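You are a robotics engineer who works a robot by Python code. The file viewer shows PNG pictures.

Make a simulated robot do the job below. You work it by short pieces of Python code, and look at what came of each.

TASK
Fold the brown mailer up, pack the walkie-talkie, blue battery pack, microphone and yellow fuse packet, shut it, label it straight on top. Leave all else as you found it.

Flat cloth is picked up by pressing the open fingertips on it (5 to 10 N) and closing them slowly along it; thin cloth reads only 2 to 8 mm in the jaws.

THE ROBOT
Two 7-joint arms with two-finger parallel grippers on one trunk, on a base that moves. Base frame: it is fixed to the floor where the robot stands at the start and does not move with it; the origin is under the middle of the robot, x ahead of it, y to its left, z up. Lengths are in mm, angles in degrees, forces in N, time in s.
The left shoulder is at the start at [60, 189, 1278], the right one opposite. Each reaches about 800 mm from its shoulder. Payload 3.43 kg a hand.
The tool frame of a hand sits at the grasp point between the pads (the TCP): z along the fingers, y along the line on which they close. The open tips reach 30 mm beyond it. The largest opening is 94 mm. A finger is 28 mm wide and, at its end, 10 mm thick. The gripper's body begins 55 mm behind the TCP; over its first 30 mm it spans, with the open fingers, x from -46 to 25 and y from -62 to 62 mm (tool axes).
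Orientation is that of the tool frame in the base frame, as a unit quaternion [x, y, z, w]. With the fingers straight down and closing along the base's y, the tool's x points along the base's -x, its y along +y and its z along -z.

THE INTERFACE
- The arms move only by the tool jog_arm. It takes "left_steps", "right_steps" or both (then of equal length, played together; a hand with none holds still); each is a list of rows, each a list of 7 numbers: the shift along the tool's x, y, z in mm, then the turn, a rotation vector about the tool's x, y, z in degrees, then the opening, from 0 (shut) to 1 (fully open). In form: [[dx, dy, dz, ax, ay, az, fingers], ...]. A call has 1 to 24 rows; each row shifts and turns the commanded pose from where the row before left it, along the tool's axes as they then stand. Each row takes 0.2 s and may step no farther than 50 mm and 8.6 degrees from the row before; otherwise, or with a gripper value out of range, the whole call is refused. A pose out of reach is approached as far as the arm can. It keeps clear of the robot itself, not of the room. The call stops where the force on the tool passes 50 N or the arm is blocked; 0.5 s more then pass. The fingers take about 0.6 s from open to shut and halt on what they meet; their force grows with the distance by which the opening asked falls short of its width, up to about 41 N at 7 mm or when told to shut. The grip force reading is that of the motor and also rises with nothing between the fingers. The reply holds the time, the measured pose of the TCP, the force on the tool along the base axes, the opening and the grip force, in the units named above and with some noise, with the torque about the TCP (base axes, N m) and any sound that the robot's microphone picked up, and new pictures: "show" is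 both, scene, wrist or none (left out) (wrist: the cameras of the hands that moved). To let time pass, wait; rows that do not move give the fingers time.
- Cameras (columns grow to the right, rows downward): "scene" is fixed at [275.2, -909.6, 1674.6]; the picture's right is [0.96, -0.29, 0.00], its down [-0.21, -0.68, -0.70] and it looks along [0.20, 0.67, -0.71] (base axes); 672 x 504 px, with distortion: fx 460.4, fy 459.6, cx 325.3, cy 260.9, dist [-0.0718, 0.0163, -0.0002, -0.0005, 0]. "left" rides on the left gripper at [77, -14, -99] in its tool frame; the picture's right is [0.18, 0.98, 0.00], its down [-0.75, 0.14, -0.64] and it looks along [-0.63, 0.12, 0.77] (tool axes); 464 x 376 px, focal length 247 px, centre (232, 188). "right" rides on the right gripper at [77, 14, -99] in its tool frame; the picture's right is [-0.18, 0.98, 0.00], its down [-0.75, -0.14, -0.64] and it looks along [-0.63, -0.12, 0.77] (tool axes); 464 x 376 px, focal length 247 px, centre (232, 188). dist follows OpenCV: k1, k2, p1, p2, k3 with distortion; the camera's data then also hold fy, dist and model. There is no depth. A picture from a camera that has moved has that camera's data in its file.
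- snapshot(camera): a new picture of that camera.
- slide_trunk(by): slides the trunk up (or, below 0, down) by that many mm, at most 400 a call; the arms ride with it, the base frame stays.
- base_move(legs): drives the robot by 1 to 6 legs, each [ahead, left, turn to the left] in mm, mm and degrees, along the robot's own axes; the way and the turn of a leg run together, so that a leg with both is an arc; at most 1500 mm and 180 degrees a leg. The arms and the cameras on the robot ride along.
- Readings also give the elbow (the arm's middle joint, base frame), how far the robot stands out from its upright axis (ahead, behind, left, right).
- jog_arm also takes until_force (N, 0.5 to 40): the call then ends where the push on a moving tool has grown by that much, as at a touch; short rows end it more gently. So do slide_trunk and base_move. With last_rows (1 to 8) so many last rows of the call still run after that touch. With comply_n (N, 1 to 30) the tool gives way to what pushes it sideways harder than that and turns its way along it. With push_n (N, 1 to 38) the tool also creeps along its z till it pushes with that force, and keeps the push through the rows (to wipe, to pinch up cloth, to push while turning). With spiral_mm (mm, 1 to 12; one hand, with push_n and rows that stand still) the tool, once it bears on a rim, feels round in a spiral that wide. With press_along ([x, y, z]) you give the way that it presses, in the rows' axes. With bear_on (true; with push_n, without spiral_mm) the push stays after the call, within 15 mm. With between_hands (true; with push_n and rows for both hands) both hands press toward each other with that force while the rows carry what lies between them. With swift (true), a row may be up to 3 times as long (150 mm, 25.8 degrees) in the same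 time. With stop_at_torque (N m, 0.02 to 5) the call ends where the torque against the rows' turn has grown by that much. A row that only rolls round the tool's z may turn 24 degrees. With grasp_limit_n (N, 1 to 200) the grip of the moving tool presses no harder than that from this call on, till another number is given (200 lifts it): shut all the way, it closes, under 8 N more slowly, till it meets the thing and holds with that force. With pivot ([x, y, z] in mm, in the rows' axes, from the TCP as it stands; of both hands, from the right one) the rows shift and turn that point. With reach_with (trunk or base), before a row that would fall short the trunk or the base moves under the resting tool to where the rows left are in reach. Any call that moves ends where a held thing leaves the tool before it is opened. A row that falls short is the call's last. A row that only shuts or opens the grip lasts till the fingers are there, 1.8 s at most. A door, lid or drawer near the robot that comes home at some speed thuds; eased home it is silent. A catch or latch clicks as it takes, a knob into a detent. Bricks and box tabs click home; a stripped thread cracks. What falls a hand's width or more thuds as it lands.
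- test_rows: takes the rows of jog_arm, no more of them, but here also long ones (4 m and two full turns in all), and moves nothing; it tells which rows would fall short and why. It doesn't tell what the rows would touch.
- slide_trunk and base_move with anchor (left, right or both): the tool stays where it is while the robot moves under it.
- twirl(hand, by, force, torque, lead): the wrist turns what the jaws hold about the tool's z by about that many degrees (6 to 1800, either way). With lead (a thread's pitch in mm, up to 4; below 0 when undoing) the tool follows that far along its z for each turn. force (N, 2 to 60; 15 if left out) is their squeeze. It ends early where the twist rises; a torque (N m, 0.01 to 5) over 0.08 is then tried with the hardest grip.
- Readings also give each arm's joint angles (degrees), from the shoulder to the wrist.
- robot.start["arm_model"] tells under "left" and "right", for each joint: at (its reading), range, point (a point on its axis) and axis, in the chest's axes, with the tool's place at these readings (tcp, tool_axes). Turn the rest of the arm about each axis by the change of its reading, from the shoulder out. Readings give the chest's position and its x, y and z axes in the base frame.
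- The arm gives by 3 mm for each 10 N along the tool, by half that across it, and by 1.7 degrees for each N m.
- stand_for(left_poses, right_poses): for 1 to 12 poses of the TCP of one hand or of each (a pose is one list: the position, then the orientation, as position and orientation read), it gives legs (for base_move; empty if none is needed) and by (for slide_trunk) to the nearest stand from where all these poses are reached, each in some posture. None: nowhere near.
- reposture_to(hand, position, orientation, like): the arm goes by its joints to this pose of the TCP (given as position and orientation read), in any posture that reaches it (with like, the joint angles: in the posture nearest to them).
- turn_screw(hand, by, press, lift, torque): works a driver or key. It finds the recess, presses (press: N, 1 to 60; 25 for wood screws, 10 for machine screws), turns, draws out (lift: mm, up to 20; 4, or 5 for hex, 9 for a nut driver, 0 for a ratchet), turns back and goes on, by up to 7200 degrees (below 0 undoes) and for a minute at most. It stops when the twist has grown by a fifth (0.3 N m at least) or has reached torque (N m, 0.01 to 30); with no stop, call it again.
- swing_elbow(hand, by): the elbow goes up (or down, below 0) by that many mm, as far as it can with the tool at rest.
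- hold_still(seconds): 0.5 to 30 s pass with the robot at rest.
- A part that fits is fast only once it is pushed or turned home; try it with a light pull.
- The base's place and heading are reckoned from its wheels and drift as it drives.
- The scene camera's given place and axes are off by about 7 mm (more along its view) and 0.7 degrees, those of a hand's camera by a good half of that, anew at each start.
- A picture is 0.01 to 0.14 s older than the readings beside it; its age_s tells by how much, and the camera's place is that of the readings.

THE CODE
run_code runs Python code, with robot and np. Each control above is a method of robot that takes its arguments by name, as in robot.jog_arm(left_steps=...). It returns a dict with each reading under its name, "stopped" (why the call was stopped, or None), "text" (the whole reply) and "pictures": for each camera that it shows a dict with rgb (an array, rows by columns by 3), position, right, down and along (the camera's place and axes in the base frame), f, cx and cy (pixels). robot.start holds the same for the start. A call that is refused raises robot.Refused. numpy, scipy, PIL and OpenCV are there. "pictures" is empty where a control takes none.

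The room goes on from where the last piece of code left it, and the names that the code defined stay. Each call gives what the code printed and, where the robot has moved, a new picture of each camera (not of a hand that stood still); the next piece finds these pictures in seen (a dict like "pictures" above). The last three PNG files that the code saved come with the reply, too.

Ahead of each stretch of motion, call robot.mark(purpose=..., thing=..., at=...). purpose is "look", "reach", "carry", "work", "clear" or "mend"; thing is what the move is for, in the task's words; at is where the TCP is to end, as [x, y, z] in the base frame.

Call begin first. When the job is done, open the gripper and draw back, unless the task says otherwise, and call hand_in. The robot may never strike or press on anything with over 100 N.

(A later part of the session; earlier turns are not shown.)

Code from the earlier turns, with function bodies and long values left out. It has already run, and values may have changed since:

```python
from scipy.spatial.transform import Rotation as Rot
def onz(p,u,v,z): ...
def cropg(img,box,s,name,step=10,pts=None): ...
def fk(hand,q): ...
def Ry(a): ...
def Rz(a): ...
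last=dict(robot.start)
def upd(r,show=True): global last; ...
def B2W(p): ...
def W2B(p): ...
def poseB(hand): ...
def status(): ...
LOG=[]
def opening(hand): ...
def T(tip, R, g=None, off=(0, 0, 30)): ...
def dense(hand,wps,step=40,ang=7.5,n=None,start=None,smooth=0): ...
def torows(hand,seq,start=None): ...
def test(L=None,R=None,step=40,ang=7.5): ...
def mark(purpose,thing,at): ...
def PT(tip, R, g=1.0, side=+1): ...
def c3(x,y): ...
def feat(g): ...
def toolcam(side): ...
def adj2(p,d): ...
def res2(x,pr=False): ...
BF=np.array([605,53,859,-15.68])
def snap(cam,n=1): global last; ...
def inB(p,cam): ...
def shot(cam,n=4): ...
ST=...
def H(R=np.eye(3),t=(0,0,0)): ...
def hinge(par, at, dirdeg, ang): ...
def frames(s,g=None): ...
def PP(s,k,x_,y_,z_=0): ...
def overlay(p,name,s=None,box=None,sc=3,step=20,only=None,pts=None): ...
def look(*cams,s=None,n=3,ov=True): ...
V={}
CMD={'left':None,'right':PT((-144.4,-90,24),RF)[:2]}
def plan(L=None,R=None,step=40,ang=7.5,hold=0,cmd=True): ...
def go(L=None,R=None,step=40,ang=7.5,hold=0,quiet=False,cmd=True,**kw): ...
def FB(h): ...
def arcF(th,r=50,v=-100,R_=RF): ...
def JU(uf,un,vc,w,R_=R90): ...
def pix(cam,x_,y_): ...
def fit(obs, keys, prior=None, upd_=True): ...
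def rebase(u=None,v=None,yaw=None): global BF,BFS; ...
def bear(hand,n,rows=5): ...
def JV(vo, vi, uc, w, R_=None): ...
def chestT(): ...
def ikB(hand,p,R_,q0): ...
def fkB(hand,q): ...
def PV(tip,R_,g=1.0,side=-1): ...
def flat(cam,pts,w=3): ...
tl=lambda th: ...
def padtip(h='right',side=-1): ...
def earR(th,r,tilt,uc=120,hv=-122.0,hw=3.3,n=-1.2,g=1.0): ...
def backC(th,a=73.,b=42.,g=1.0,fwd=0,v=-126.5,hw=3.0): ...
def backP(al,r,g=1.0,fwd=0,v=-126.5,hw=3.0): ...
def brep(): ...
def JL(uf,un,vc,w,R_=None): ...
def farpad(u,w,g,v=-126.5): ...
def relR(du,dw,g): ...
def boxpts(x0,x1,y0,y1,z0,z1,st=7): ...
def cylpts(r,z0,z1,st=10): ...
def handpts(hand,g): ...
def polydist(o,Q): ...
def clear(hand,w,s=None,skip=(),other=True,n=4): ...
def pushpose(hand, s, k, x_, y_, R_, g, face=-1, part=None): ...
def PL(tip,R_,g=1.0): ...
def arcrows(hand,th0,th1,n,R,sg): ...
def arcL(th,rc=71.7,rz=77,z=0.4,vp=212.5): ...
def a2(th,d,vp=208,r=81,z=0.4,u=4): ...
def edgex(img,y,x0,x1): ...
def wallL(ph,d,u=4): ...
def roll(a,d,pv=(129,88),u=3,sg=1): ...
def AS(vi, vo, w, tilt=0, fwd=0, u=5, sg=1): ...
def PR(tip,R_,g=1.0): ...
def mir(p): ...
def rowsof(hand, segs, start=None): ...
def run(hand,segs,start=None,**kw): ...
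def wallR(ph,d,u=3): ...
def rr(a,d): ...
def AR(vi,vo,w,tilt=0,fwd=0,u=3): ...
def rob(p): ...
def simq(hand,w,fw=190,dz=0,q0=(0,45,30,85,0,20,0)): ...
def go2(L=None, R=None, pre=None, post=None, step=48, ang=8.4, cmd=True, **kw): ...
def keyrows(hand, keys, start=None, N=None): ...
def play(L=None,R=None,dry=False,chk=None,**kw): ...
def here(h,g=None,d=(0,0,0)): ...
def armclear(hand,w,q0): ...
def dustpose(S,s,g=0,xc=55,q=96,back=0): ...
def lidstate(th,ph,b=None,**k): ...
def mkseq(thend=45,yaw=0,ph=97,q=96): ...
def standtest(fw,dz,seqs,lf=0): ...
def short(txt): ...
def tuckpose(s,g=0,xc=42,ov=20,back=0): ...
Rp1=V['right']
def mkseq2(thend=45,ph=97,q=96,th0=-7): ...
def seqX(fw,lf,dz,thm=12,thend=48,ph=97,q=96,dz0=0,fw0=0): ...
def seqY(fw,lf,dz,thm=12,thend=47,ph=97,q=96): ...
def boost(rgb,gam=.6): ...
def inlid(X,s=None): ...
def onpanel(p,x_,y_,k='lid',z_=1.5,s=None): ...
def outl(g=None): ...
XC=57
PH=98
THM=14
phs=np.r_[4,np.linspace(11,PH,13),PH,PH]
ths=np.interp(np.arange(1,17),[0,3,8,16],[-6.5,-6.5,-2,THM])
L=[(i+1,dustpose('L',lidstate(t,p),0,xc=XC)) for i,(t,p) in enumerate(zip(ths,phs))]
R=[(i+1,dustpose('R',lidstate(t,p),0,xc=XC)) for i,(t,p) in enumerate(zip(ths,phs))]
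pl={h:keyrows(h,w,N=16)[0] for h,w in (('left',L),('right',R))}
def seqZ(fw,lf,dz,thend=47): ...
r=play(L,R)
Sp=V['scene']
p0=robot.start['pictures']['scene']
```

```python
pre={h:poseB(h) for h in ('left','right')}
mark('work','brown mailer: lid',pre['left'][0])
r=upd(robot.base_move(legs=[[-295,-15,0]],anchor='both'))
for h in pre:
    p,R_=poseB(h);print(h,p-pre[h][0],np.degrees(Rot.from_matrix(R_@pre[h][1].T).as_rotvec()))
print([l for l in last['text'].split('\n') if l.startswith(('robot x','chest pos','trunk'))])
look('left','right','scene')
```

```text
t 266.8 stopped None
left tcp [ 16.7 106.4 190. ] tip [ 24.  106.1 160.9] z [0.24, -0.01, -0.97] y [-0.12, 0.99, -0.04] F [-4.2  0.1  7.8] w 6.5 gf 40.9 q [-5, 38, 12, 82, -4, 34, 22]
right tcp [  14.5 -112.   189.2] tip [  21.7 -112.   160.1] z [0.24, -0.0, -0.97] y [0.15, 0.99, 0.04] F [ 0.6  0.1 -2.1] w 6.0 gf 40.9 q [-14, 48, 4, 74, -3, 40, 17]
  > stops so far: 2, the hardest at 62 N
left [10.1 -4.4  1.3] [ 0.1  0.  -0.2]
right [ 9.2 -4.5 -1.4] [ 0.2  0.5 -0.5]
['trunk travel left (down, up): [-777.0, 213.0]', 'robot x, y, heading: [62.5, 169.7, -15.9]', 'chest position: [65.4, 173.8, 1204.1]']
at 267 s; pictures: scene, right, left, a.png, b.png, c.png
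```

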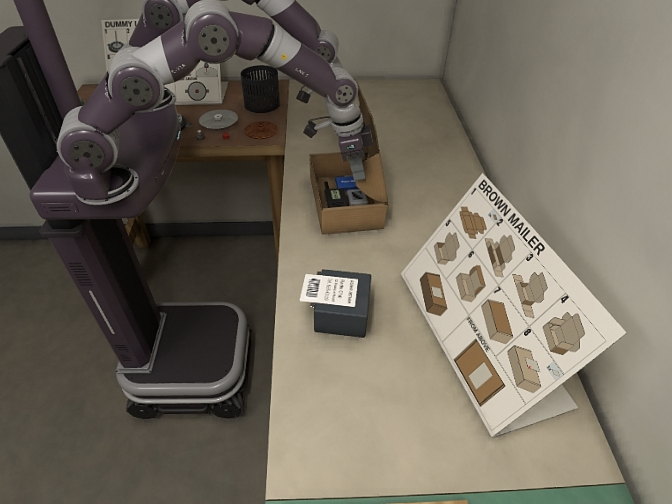

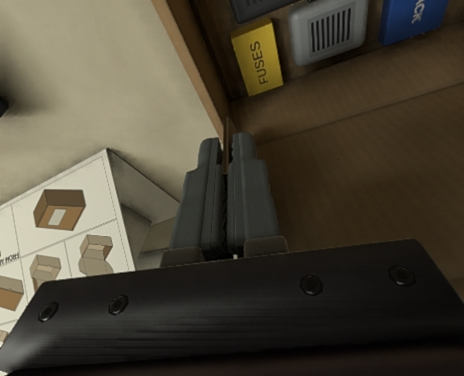

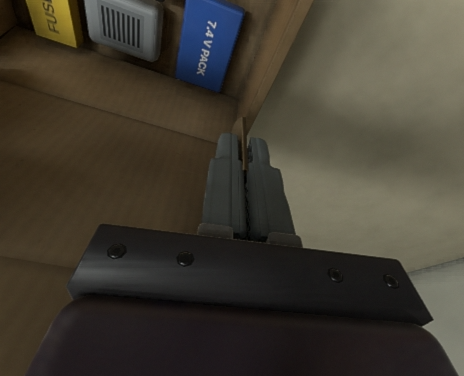

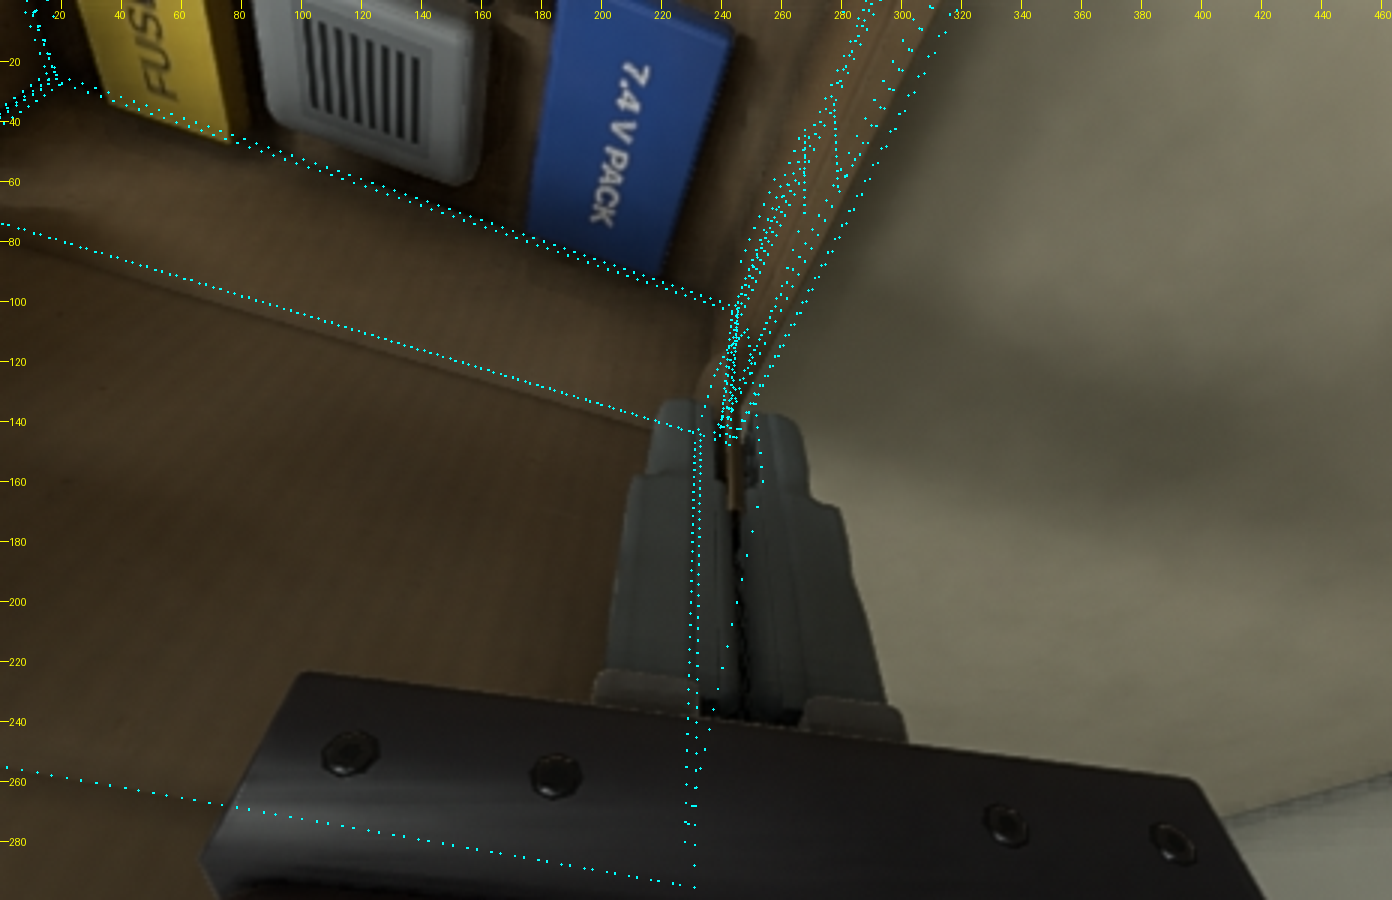

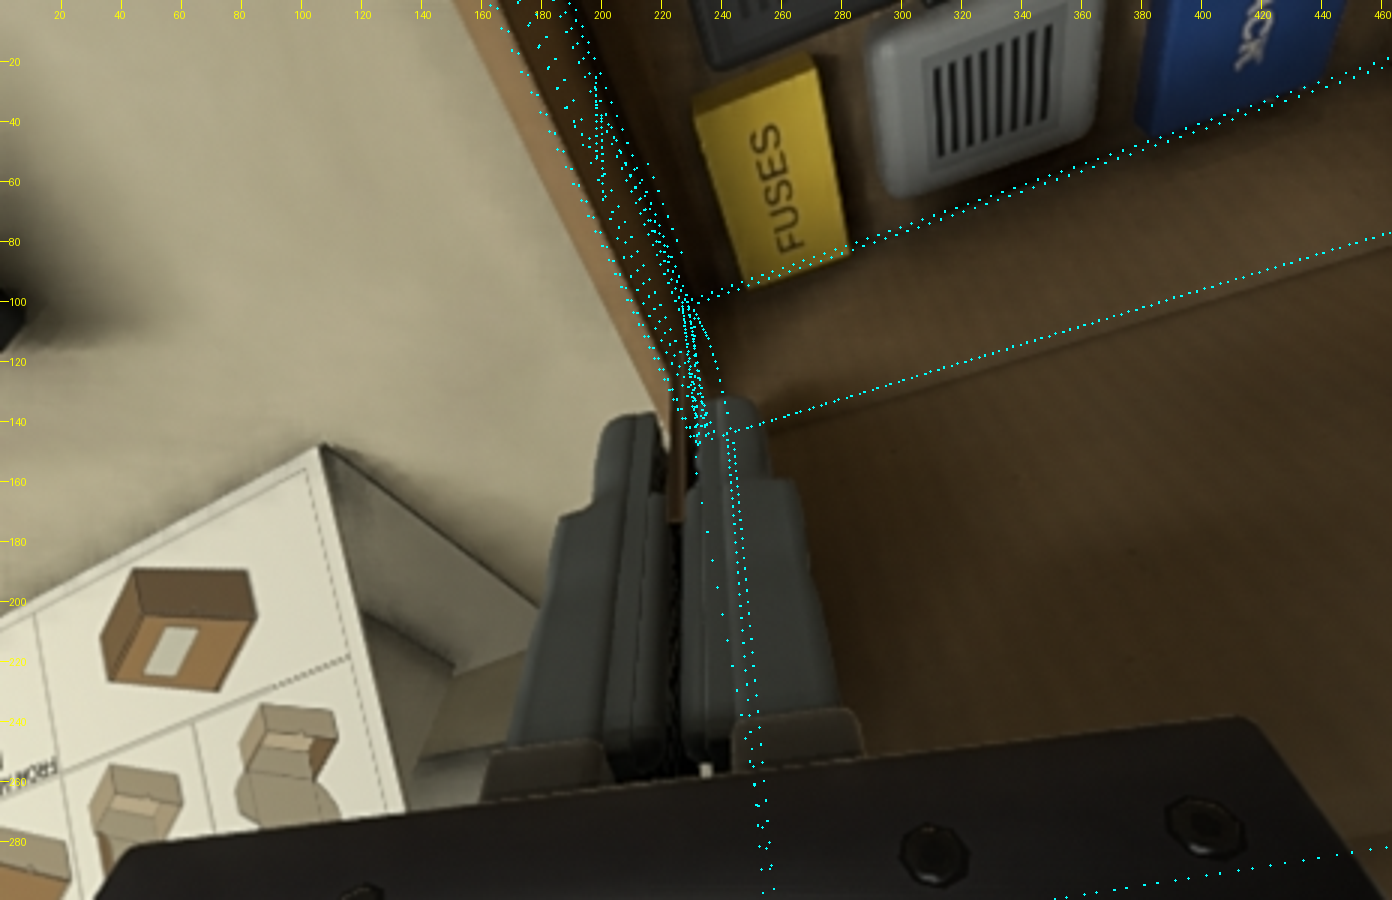

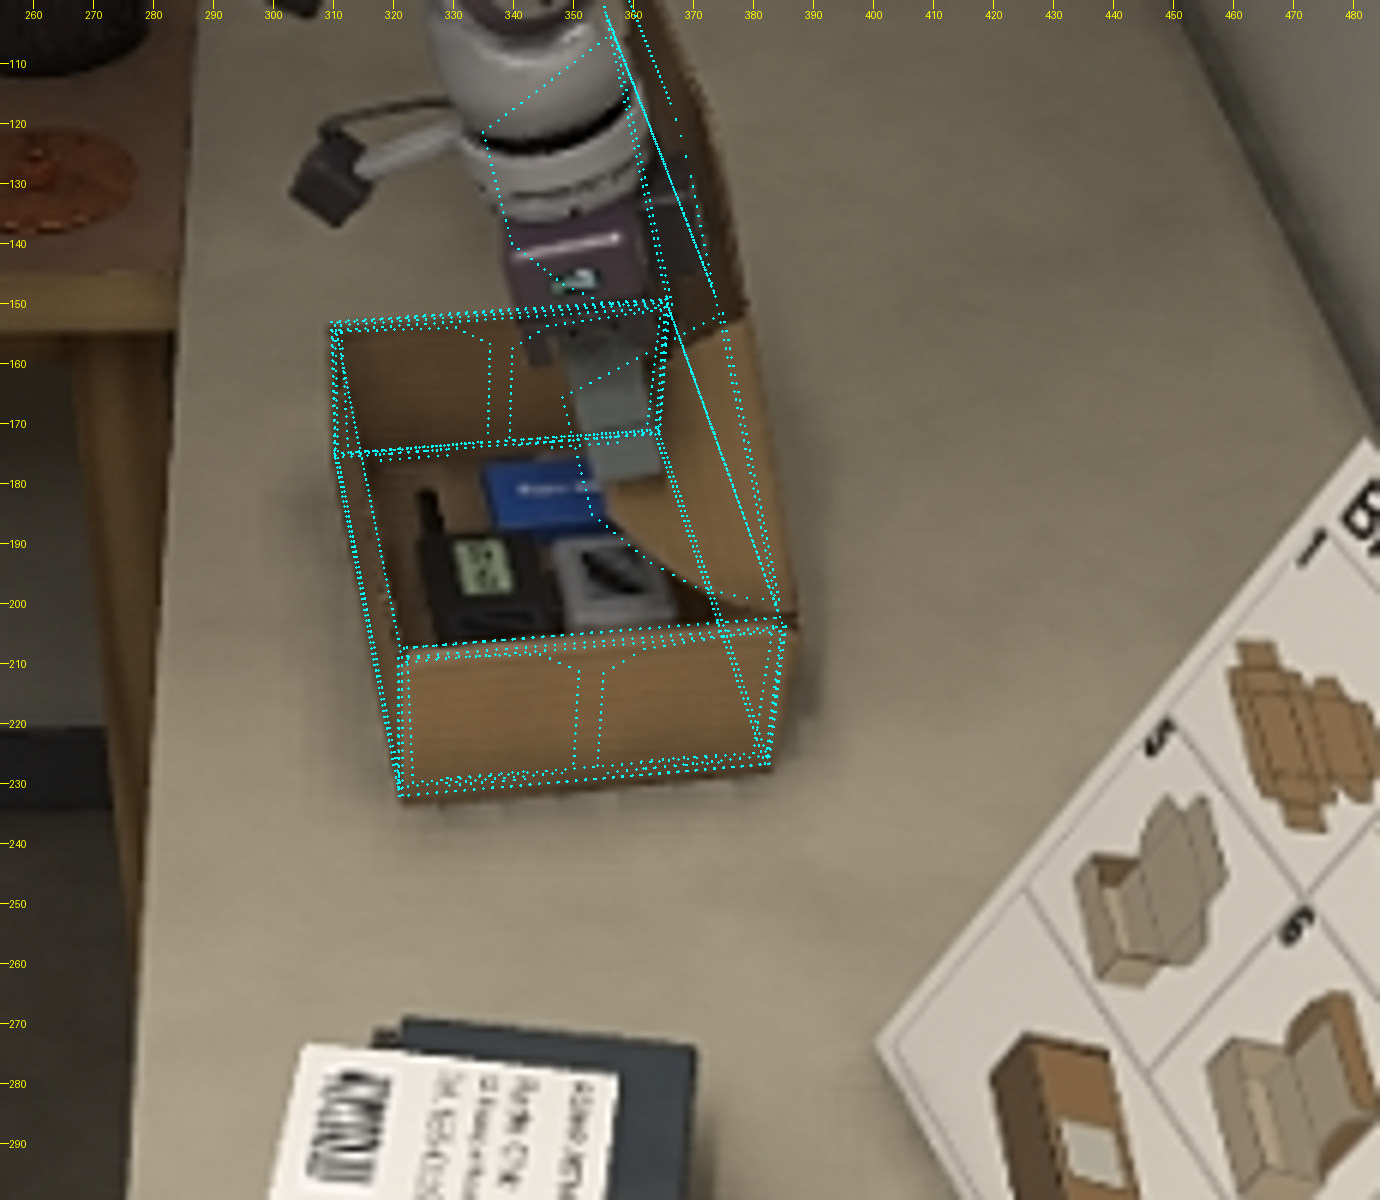

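```python
rs=[q for q in LOG if q['cam']=='right'];ls=[q for q in LOG if q['cam']=='left']
Rp3,Rp4=rs[-2],rs[-1];Lp3,Lp4=ls[-2],ls[-1]
print('poster corner',onz(Rp1,224.2,144.2,1.5),onz(Rp3,109,150.2,1.5),onz(Rp4,107,147.4,1.5))
print('fuse corner',onz(Rp3,281.8,90.3,20),onz(Rp4,281.8,82.8,20))
print('batt corner',onz(Lp3,238.5,20.5,25),onz(Lp4,243.5,11.5,25))
print('wall outer edge R',[onz(Rp3,*a,82.3) for a in [(149.5,0),(216,135)]],[onz(Rp4,*a,82.3) for a in [(150.5,0),(218,135)]])
print('wall outer edge L',[onz(Lp3,*a,82.3) for a in [(313,0),(250,128)]],[onz(Lp4,*a,82.3) for a in [(316,0),(254,128)]])
cropg(boost(Lp4['rgb']),(180,0,340,170),6,'a.png',10);cropg(boost(Rp4['rgb']),(130,0,290,170),6,'b.png',10)
```

```text
poster corner [  98.  -296.2    1.5] [  97.3 -299.6    1.5] [  95.8 -299.8    1.5]
fuse corner [ 81.8 -60.1  20. ] [ 79.6 -63.   20. ]
batt corner [-7.6 91.9 25. ] [-5.8 89.6 25. ]
wall outer edge R [array([ -48.8, -130.7,   82.3]), array([  61.3, -131.9,   82.3])] [array([ -40.8, -133. ,   82.3]), array([  68.1, -133.7,   82.3])]
wall outer edge L [array([-53.9, 129.1,  82.3]), array([ 53.1, 129. ,  82.3])] [array([-44.7, 126.7,  82.3]), array([ 61.8, 128.2,  82.3])]
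at 267 s; pictures: a.png, b.png
```

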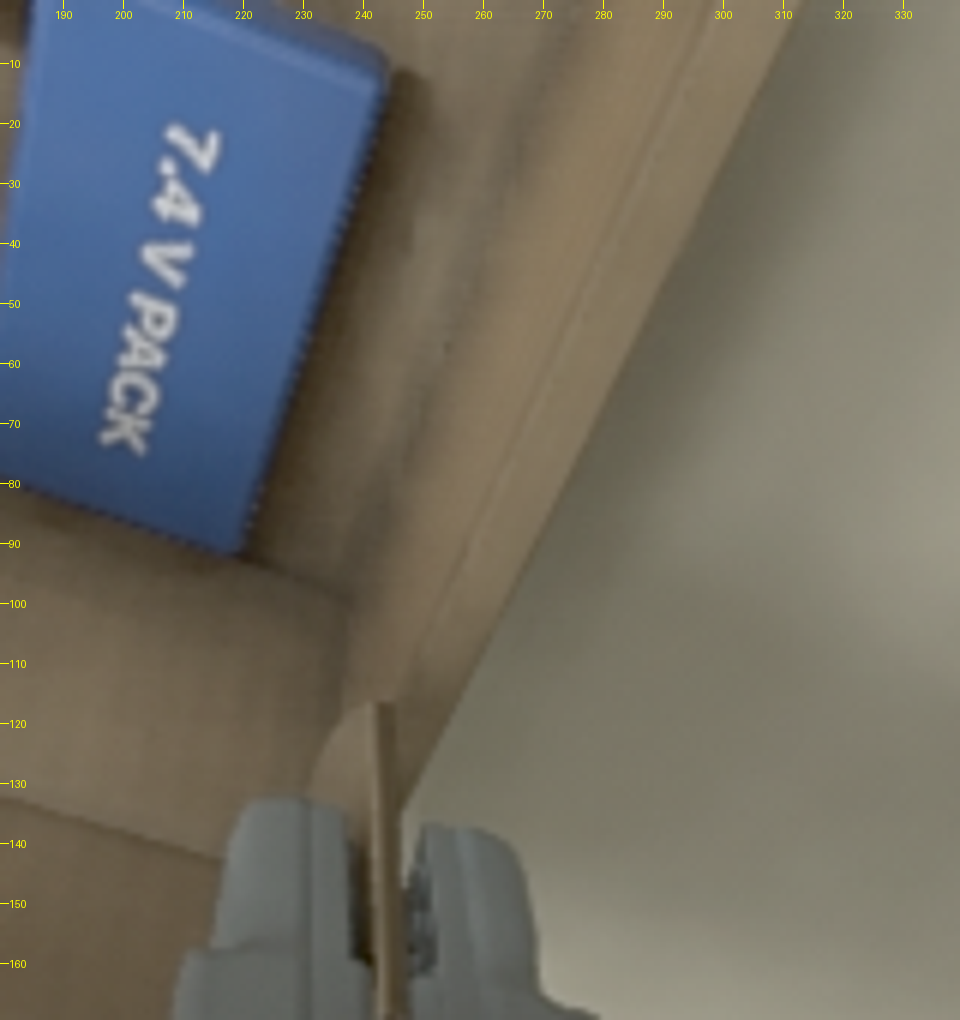

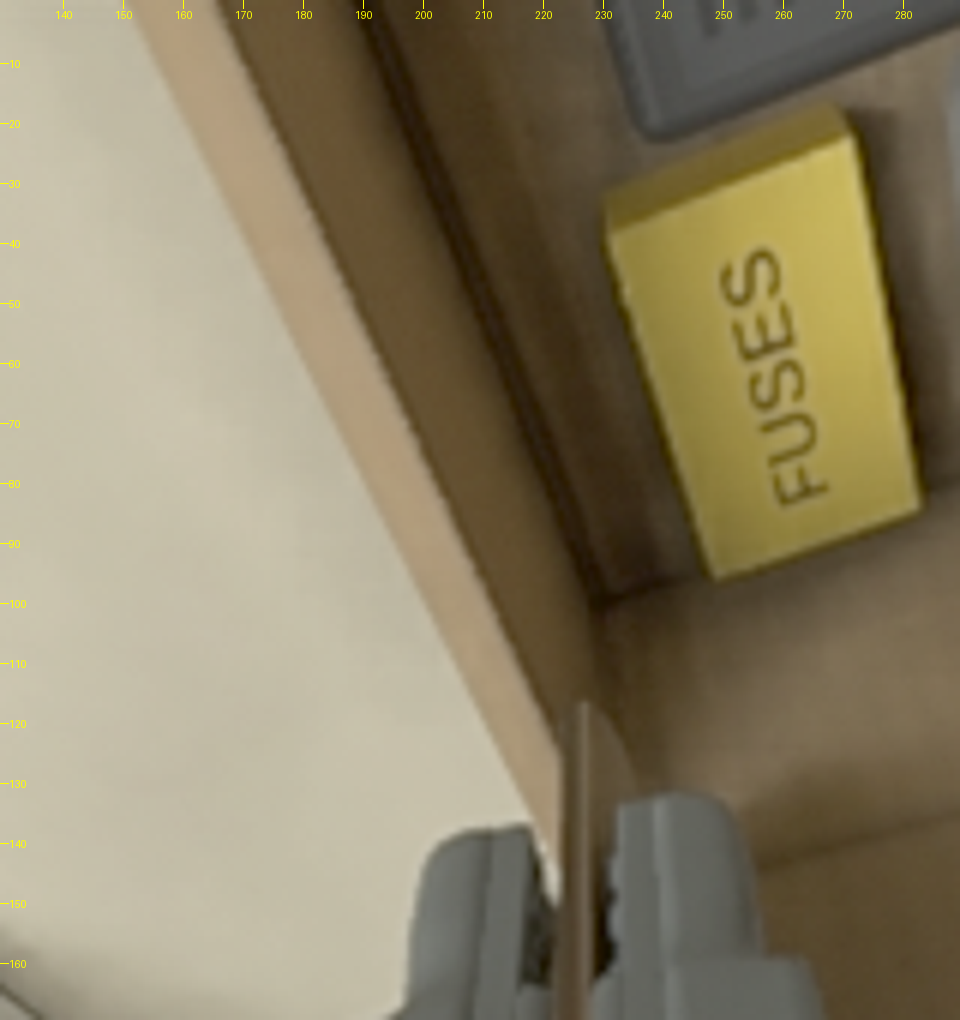

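```python
print([onz(Rp4,*a,82.3) for a in [(151.5,0),(216.5,131)]],[onz(Lp4,*a,82.3) for a in [(312.5,0),(246.5,133)]])
print('bottom back corners',onz(Rp4,228.5,99.5,4.5),onz(Lp4,238,99.5,4.5))
ST.update(u=8.5,v=-3.3,yaw=-.4);ST.update(lidstate(14,PH,b=82.5))
def relto(h,k,s=None):
    p,R_=poseB(h);return np.linalg.inv(frames(s or ST)[k])@H(R_,p)
def fromrel(M,k,s,g):
    X=frames(s)[k]@M;return (X[:3,3],X[:3,:3],g)
ML,MR=relto('left','dL'),relto('right','dR')
print(ML[:3,3],MR[:3,3])
THE=47
ths=np.linspace(14,THE,10)[1:];bs=np.interp(ths,[14,25],[82.5,89.5])
L=[(i+1,fromrel(ML,'dL',lidstate(t,PH,b=b),0)) for i,(t,b) in enumerate(zip(ths,bs))]
R=[(i+1,fromrel(MR,'dR',lidstate(t,PH,b=b),0)) for i,(t,b) in enumerate(zip(ths,bs))]
CMD['left']=CMD['right']=None
s=lidstate(THE,PH,b=89.5);print(clear('left',L[-1][1],s,skip=('dL',),other=R[-1][1],n=5))
pl={h:keyrows(h,w,N=9)[0] for h,w in (('left',L),('right',R))};print(np.round(pl['left'],1))
print(robot.test_rows(left_steps=pl['left'],right_steps=pl['right'])['text'])
```

```text
[array([ -40.6, -132.5,   82.3]), array([  63.2, -133.2,   82.3])] [array([-44. , 124.7,  82.3]), array([ 70.3, 123.7,  82.3])]
bottom back corners [  87.1 -123.7    4.5] [ 89.5 115.3   4.5]
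[  56.2 -127.4   -0.9] [ 57.2 126.8   0.1]
[(6.6, 'body', 'tk'), (15.2, 'f+', 'pL'), (15.9, 'f+', 'iL'), (17.3, 'wrist', 'tk'), (19.9, 'f-', 'iL')]
[[11.   1.5  2.7  0.5 -3.6  0.   0. ]
 [10.9  1.5  2.6  0.5 -3.6  0.   0. ]
 [10.9  1.5  2.5  0.5 -3.6  0.   0. ]
 [ 8.   1.1  3.8  0.5 -3.6  0.   0. ]
 [ 8.   1.1  3.8  0.5 -3.6  0.   0. ]
 [ 8.   1.1  3.8  0.5 -3.6  0.   0. ]
 [ 8.   1.1  3.8  0.5 -3.6  0.   0. ]
 [ 8.   1.1  3.8  0.5 -3.6  0.   0. ]
 [ 8.   1.1  3.8  0.5 -3.6  0.   0. ]]
right hand would fall short: row 9 (row 9: joint 3 at its end (1 is at the shoulder); short by 7.0 mm and 3.0 degrees; another posture of the arm reaches the last pose; with reach_with the robot looks for a place from which the rows are in reach)
at 267 s; pictures: scene
```

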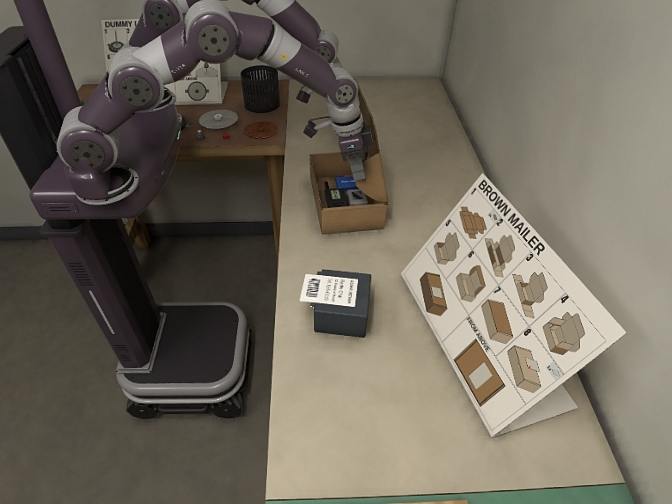

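```python
def tiprows(the,n,hold=0,yaw=0,pw=1.):
    ths=14+(the-14)*np.linspace(0,1,n+1)[1:]**pw;bs=np.interp(ths,[14,25],[82.5,89.5]);ys=np.interp(ths,[14,the],[0,yaw])
    ss=[dict(lidstate(t,PH,b=b),yaw=ST['yaw']+y) for t,b,y in zip(ths,bs,ys)]
    L=[(i+1,fromrel(ML,'dL',s,0)) for i,s in enumerate(ss)];R=[(i+1,fromrel(MR,'dR',s,0)) for i,s in enumerate(ss)]
    return L,R,ss[-1]
for the,n,yaw,pw in [(47,12,0,1),(47,16,0,1),(47,14,0,.7),(45,12,0,1),(44,10,0,1),(47,12,-3,1),(47,12,3,1),(49,20,0,.7)]:
    L,R,s=tiprows(the,n,yaw=yaw,pw=pw);pl={h:keyrows(h,w,N=n)[0] for h,w in (('left',L),('right',R))}
    print(the,n,yaw,pw,short(robot.test_rows(left_steps=pl['left'],right_steps=pl['right'])['text']))
c,A=chestT()
for h,sg in (('left',1),('right',-1)): print(h,W2B(c+A@[58.2,188.3*sg,0.6]))
```

```text
47 12 0 1 r: 11 [joint 3 at its end  3.0 mm and 1.0 degrees]
47 16 0 1 every row is in reach
47 14 0 0.7 every row is in reach
45 12 0 1 every row is in reach
44 10 0 1 every row is in reach
47 12 -3 1 l: 11 [joint 3 at its end  4.0 mm and 2.0 degrees]
47 12 3 1 every row is in reach
49 20 0 0.7 every row is in reach
left [-491.9  203.7  345.7]
right [-536.2 -170.3  345.6]
at 267 s; pictures: scene
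```

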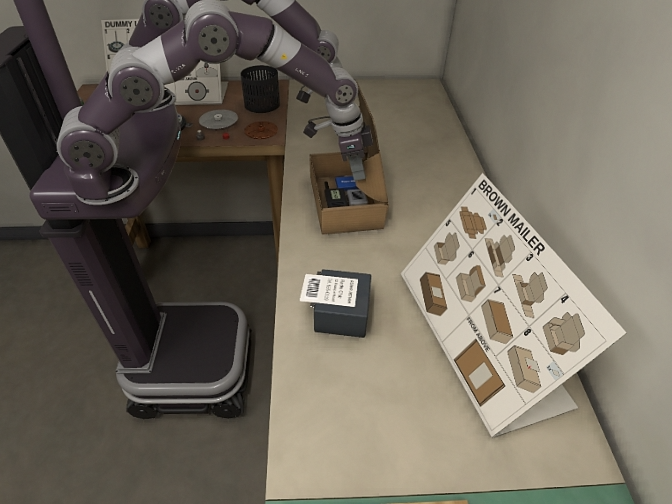

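```python
L,R,s=tiprows(47,14,pw=.7)
mark('work','brown mailer: lid',L[-1][1][0])
r=play(L,R,until_force=15)
ST.update(s)
print(last['left_ft_torque'],last['right_ft_torque'])
look('left','right','scene')
```

```text
left 14 rows, miss [-0.3 -0.9  0.1] [ 0.2 -0.1  0.1]
right 14 rows, miss [1.  0.3 1.1] [ 0.2 -0.3 -0.1]
t 271.0 stopped None
left tcp [-39.6 105.9 126.8] tip [-17.5 105.6 106.4] z [0.73, -0.01, -0.68] y [-0.08, 0.99, -0.1] F [1.5 2.  3.5] w 6.5 gf 40.9 q [-11, -8, 95, 59, -137, 18, 158]
right tcp [ -39.9 -111.2  126.7] tip [ -17.9 -111.3  106.3] z [0.73, -0.0, -0.68] y [0.11, 0.99, 0.11] F [ 0.6 -3.3 -0.8] w 6.0 gf 40.8 q [-17, 0, 95, 46, -137, 11, 153]
  > left joints allow a turn about the tool's z of: [350.0, -10.0]
  > right joints allow a turn about the tool's z of: [20.0, -350.0]
  > stops so far: 2, the hardest at 62 N
[0.07, -0.19, 0.15] [0.03, -0.12, -0.06]
at 271 s; pictures: scene, right, left, a.png, b.png, c.png
```

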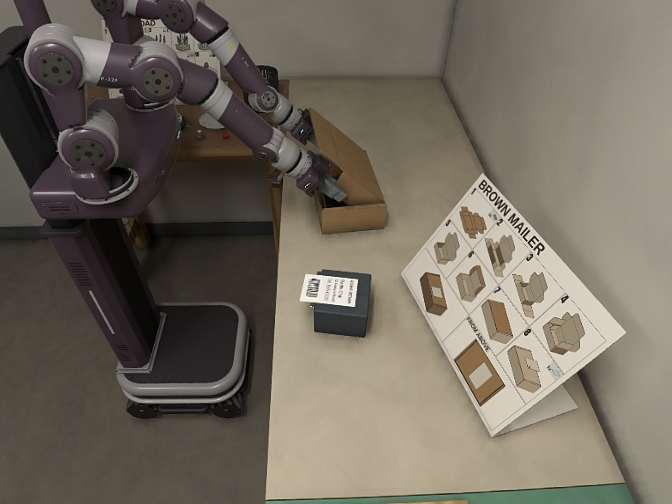

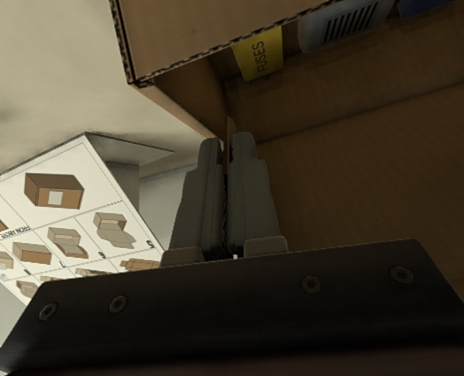

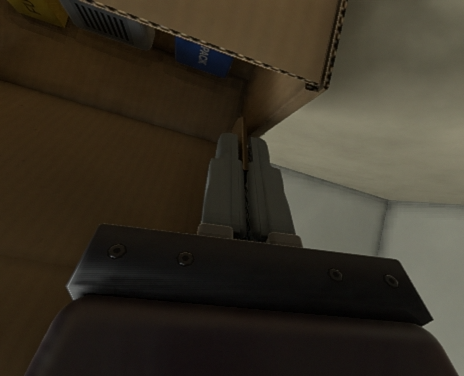

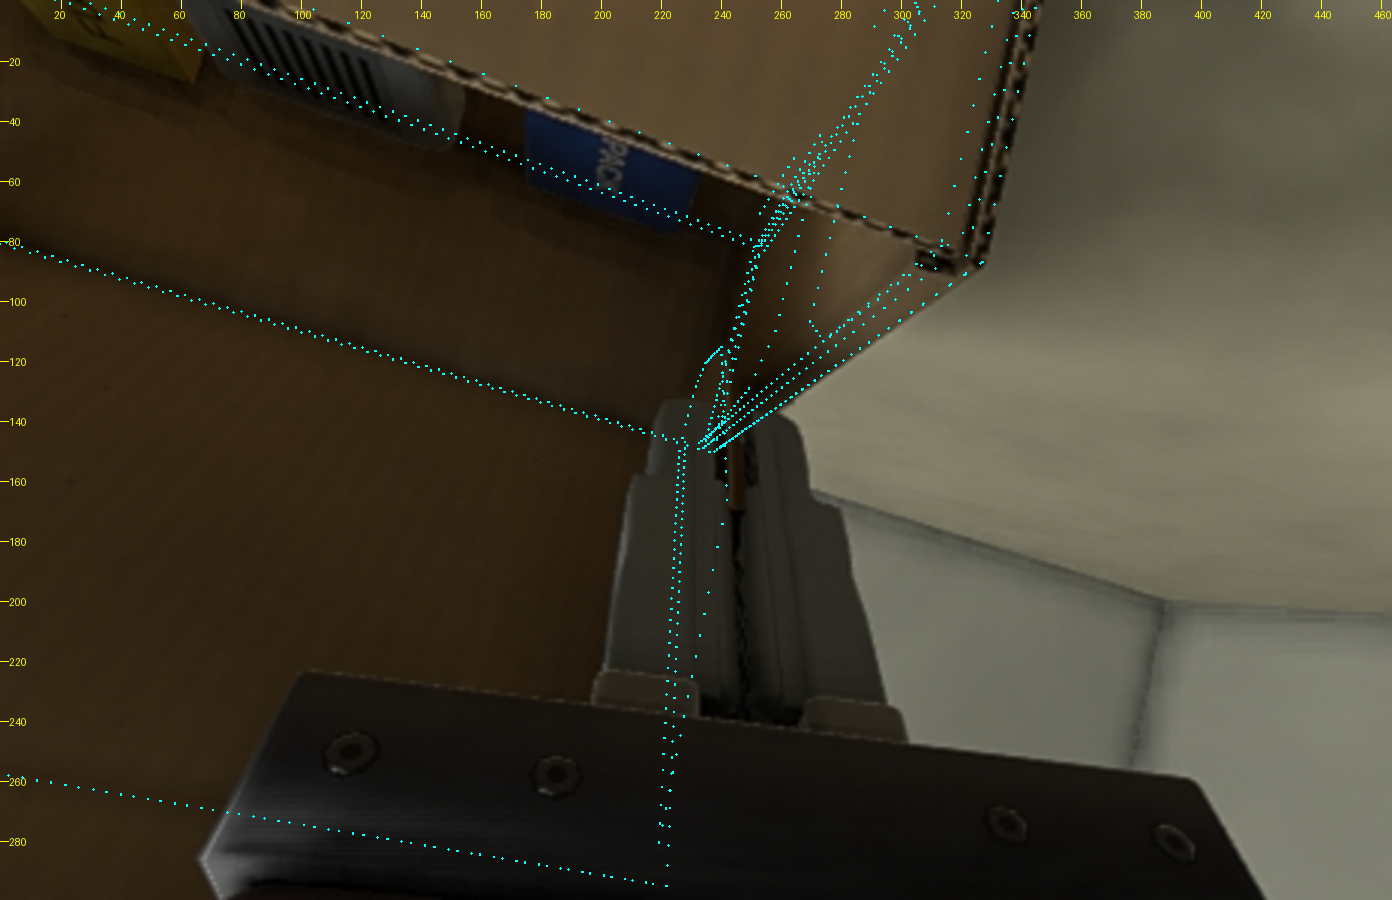

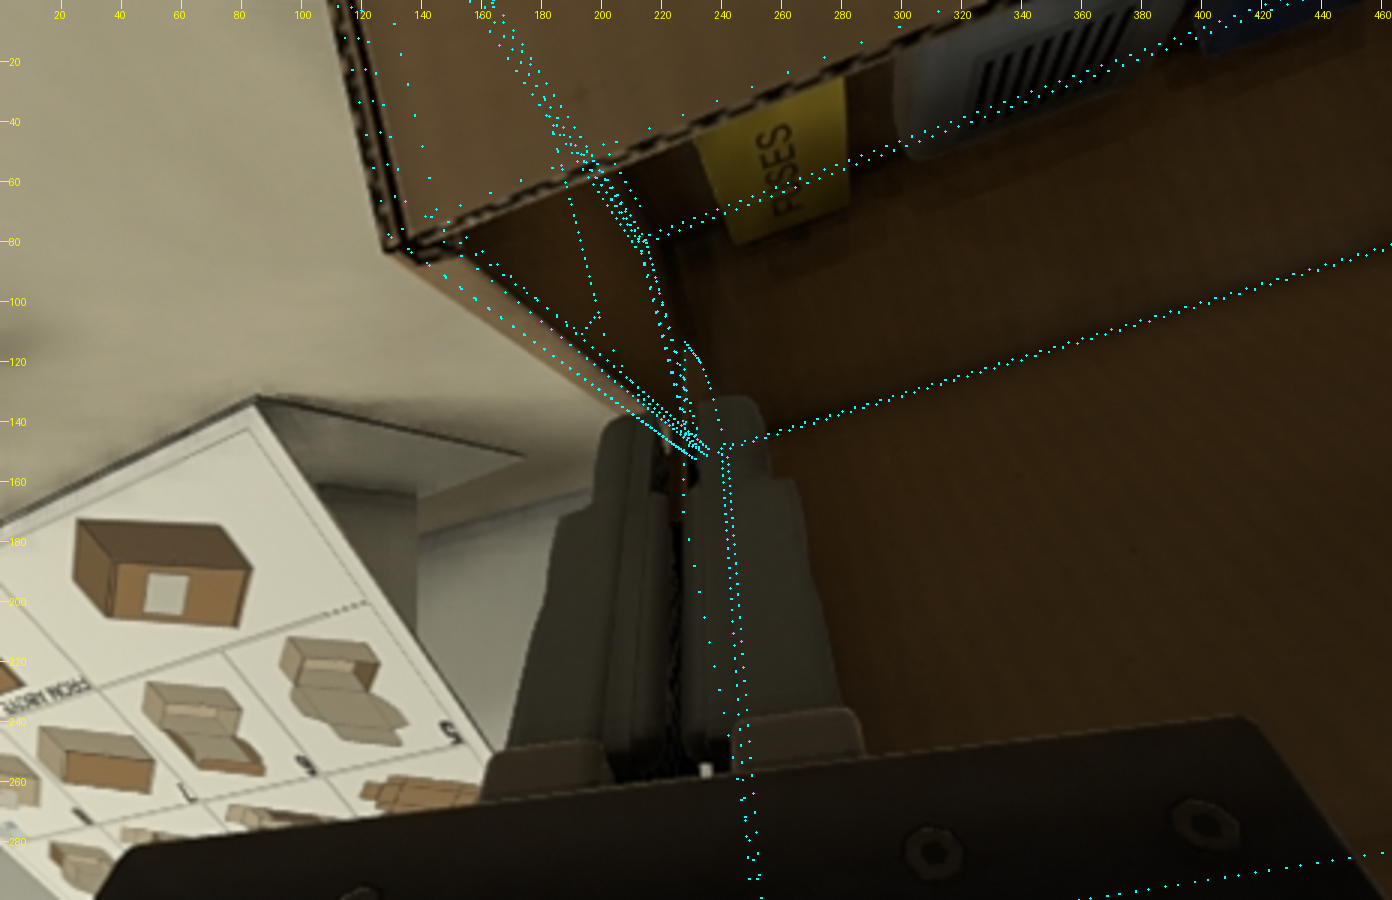

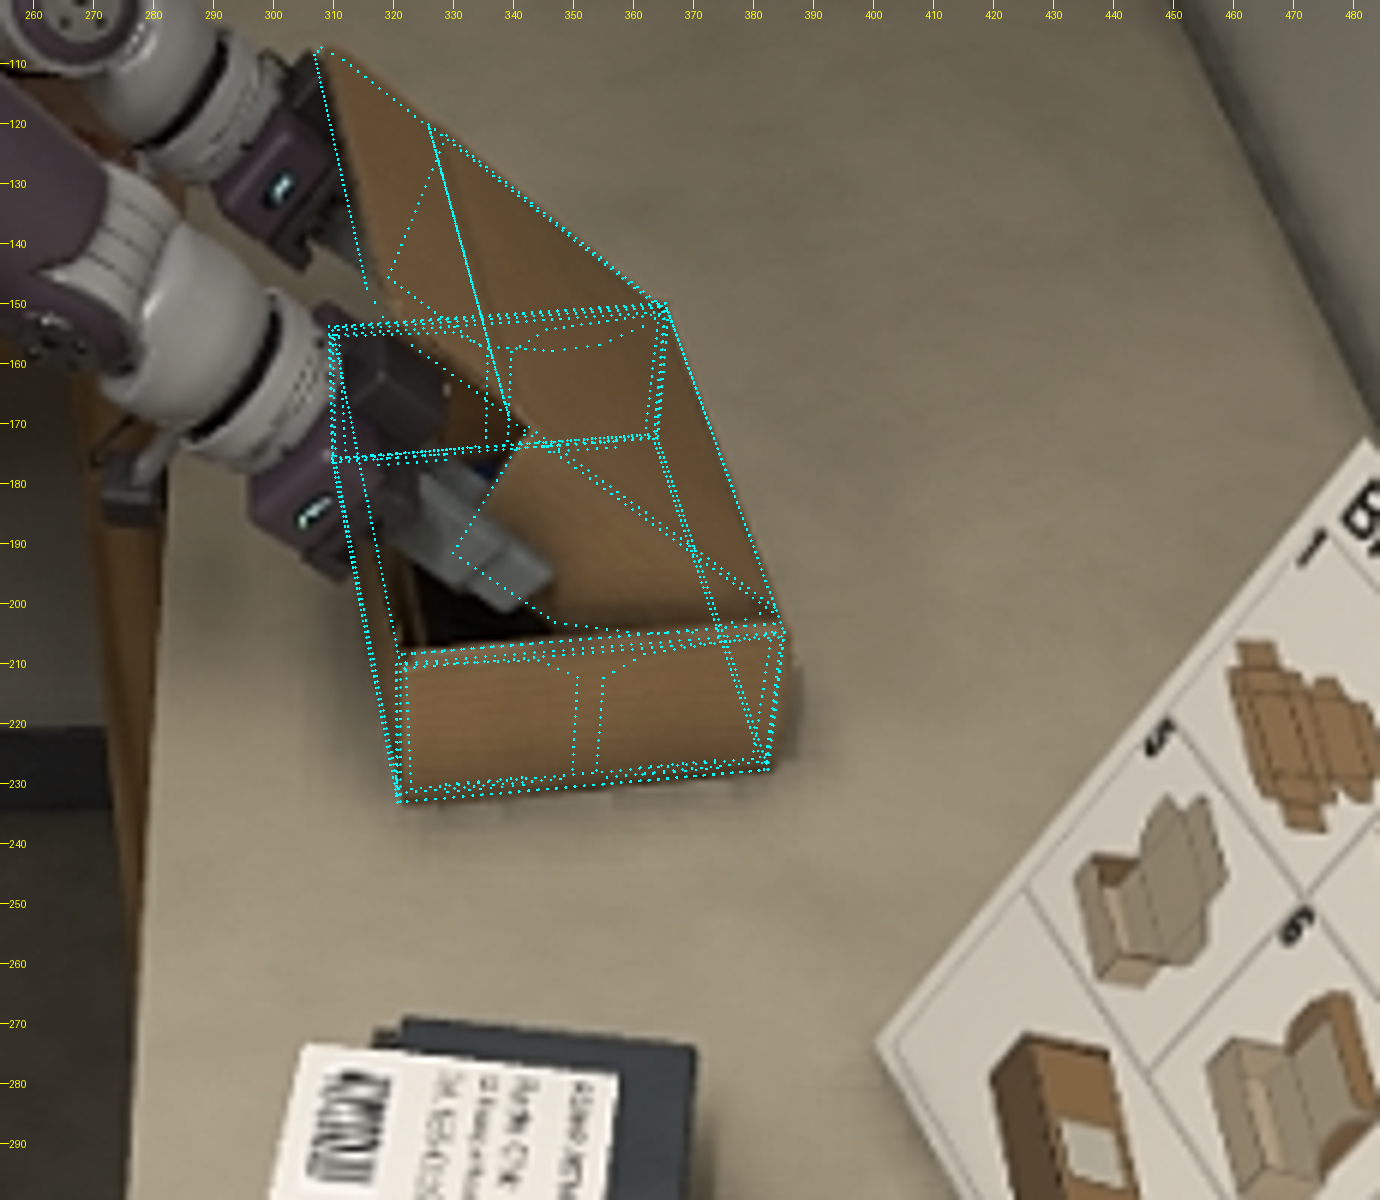

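```python
Lp5,Rp5,Sp5=V['left'],V['right'],V['scene']
qL=np.array(last['left_joint angles'])
for nm,w in [('pre',tuckpose(ST,back=60)),('pinch',tuckpose(ST)),('mid',tuckpose(lidstate(56,90,b=89.5,tk=60))),('end',tuckpose(lidstate(67,90,b=89.5,tk=103)))]:
    for q0 in ([15,50,40,60,-90,-90,100],[15,50,40,60,-90,-90,-60]):
        q,e1,e2=ikB('left',w[0],w[1],np.array(q0,float));print(nm,np.round(w[0]),np.round(q).astype(int).tolist(),round(e1,1),round(e2,1))
```

```text
pre [-56. 181. 219.] [29, 47, 53, 38, -108, -105, -7] 0.0 0.0
pre [-56. 181. 219.] [29, 54, 30, 61, -109, -103, -14] 0.0 0.0
pinch [-56. 121. 219.] [23, 42, 57, 43, -103, -100, -9] 0.0 0.0
pinch [-56. 121. 219.] [23, 50, 33, 65, -104, -98, -17] 0.0 0.0
mid [-79. 121. 152.] [26, 84, -9, 142, -85, -88, 171] 173.4 41.3
mid [-79. 121. 152.] [23, 55, 45, 54, -105, -98, -90] 0.0 0.0
end [-63. 121. 102.] [24, 85, -11, 112, -97, -89, 171] 84.5 16.7
end [-63. 121. 102.] [23, 66, 47, 35, -104, -98, -140] 0.0 0.0
at 271 s; pictures: none, as the robot has not moved
```

```python
def fkB(h,q):
    c,A=chestT();p,R_,pts,_=fk(h,q);return W2B(c+A@p),Rz(BF[3]).T@A@R_,np.array([W2B(c+A@x) for x in pts])
p,R_,_=fkB('left',qL);print(p-poseB('left')[0],np.degrees(Rot.from_matrix(R_@poseB('left')[1].T).as_rotvec()))
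sO=dict(ST,dL=90)
w1=dustpose('L',dict(ST,dL=92),.17,xc=XC,q=97)
w2=dustpose('L',dict(ST,dL=92),.17,xc=XC+24,q=97+30)
q1=ikB('left',w1[0],w1[1],qL)[0];q2=ikB('left',w2[0],w2[1],q1)[0];print(np.round(q1),np.round(q2))
print(clear('left',w1,sO),clear('left',w2,sO))
wp=tuckpose(ST,.25,back=50);qp=ikB('left',wp[0],wp[1],np.array([29,47,53,38,-108,-105,-7.]))[0];print(np.round(qp))
def jpath(h,qs,n=8,g=.17,s=None,show=True):
    out=[]
    for a,b in zip(qs[:-1],qs[1:]):
        for t in np.linspace(0,1,n+1)[1:]:
            q=a+(b-a)*t;p,R_,pts=fkB(h,q);out.append((p,R_,g))
            if show: print(np.round(q).astype(int).tolist(),np.round(p+30*R_[:,2]),clear(h,(p,R_,g),s or sO,n=2))
    return out
_=jpath('left',[q2,qp],10)
q3=q2+[14,3,0,0,0,0,0]
print('via');_=jpath('left',[q2,q3],3);_=jpath('left',[q3,qp],10)
```

```text
[-0.6  0.1  2.7] [ 0.1 -0.3 -0. ]
[ -10.   -6.   94.   60. -139.   18.  154.] [ -12.  -13.   94.   73. -143.   23.  160.]
[(4.1, 'f+', 'dL'), (8.0, 'f-', 'dL'), (8.9, 'body', 'tk'), (12.6, 'f+', 'pL')] [(4.1, 'f+', 'dL'), (8.8, 'f-', 'dL'), (15.5, 'f+', 'pL'), (17.0, 'f+', 'iL')]
[  28.   46.   54.   39. -107. -104.   -8.]
[-8, -8, 90, 69, -139, 10, 143] [-62. 116.  81.] [(0.0, 'f+', 'pL'), (0.0, 'f+', 'sL')]
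[-4, -2, 86, 66, -136, -3, 127] [-69. 114.  63.] [(0.0, 'f+', 'eFL'), (0.0, 'f+', 'iL')]
[0, 4, 82, 62, -132, -15, 110] [-75. 107.  53.] [(0.0, 'f+', 'eFL'), (0.0, 'f+', 'f')]
[4, 10, 78, 59, -129, -28, 93] [-78.  97.  54.] [(0.0, 'f+', 'eFL'), (0.0, 'f+', 'f')]
[8, 16, 74, 56, -125, -41, 76] [-78.  87.  65.] [(0.0, 'f+', 'f'), (0.0, 'f+', 'iL')]
[12, 22, 70, 52, -121, -54, 60] [-73.  80.  85.] [(1.3, 'f+', 'f'), (5.1, 'f+', 'dL')]
[16, 28, 66, 49, -118, -66, 43] [-66.  81. 112.] [(0.0, 'f+', 'dL'), (15.7, 'body', 'tk')]
[20, 34, 62, 46, -114, -79, 26] [-60.  90. 146.] [(0.7, 'f+', 'dL'), (19.3, 'f+', 'lid')]
[24, 40, 58, 42, -110, -92, 9] [-55. 110. 182.] [(2.7, 'f+', 'tk'), (10.0, 'f+', 'lid')]
[28, 46, 54, 39, -107, -104, -8] [-56. 141. 219.] [(30.7, 'f+', 'tk'), (30.7, 'f-', 'tk')]
via
[-8, -12, 94, 73, -143, 23, 160] [-54. 148. 100.] [(10.8, 'f-', 'pL'), (11.7, 'f-', 'sL')]
[-3, -11, 94, 73, -143, 23, 160] [-55. 184.  93.] [(35.9, 'f-', 'sL'), (36.7, 'f-', 'pL')]
[2, -10, 94, 73, -143, 23, 160] [-60. 220.  85.] [(62.7, 'body', 'dL'), (64.9, 'body', 'tk')]
[4, -5, 90, 69, -139, 10, 143] [-66. 212.  61.] [(52.2, 'f-', 'bench'), (53.6, 'f+', 'bench')]
[7, 1, 86, 66, -136, -3, 127] [-72. 198.  45.] [(38.1, 'f-', 'bench'), (39.0, 'f+', 'bench')]
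[10, 6, 82, 62, -132, -15, 110] [-76. 178.  38.] [(30.2, 'f-', 'sL'), (32.2, 'f+', 'bench')]
[12, 12, 78, 59, -129, -28, 93] [-76. 157.  41.] [(10.7, 'f-', 'sL'), (13.8, 'f-', 'eFL')]
[15, 18, 74, 56, -125, -41, 76] [-74. 137.  54.] [(0.0, 'f-', 'eFL'), (0.0, 'f-', 'sL')]
[18, 23, 70, 52, -121, -54, 60] [-69. 121.  76.] [(0.0, 'f+', 'eFL'), (0.0, 'f+', 'iL')]
[20, 29, 66, 49, -118, -66, 43] [-62. 111. 106.] [(0.0, 'f+', 'dL'), (12.4, 'f+', 'pL')]
[23, 34, 62, 46, -114, -79, 26] [-57. 111. 142.] [(0.5, 'f+', 'dL'), (17.5, 'f-', 'dL')]
[26, 40, 58, 42, -110, -92, 9] [-54. 121. 180.] [(8.8, 'f+', 'tk'), (12.8, 'f+', 'dL')]
[28, 46, 54, 39, -107, -104, -8] [-56. 141. 219.] [(30.7, 'f+', 'tk'), (30.7, 'f-', 'tk')]
at 271 s; pictures: none, as the robot has not moved
```

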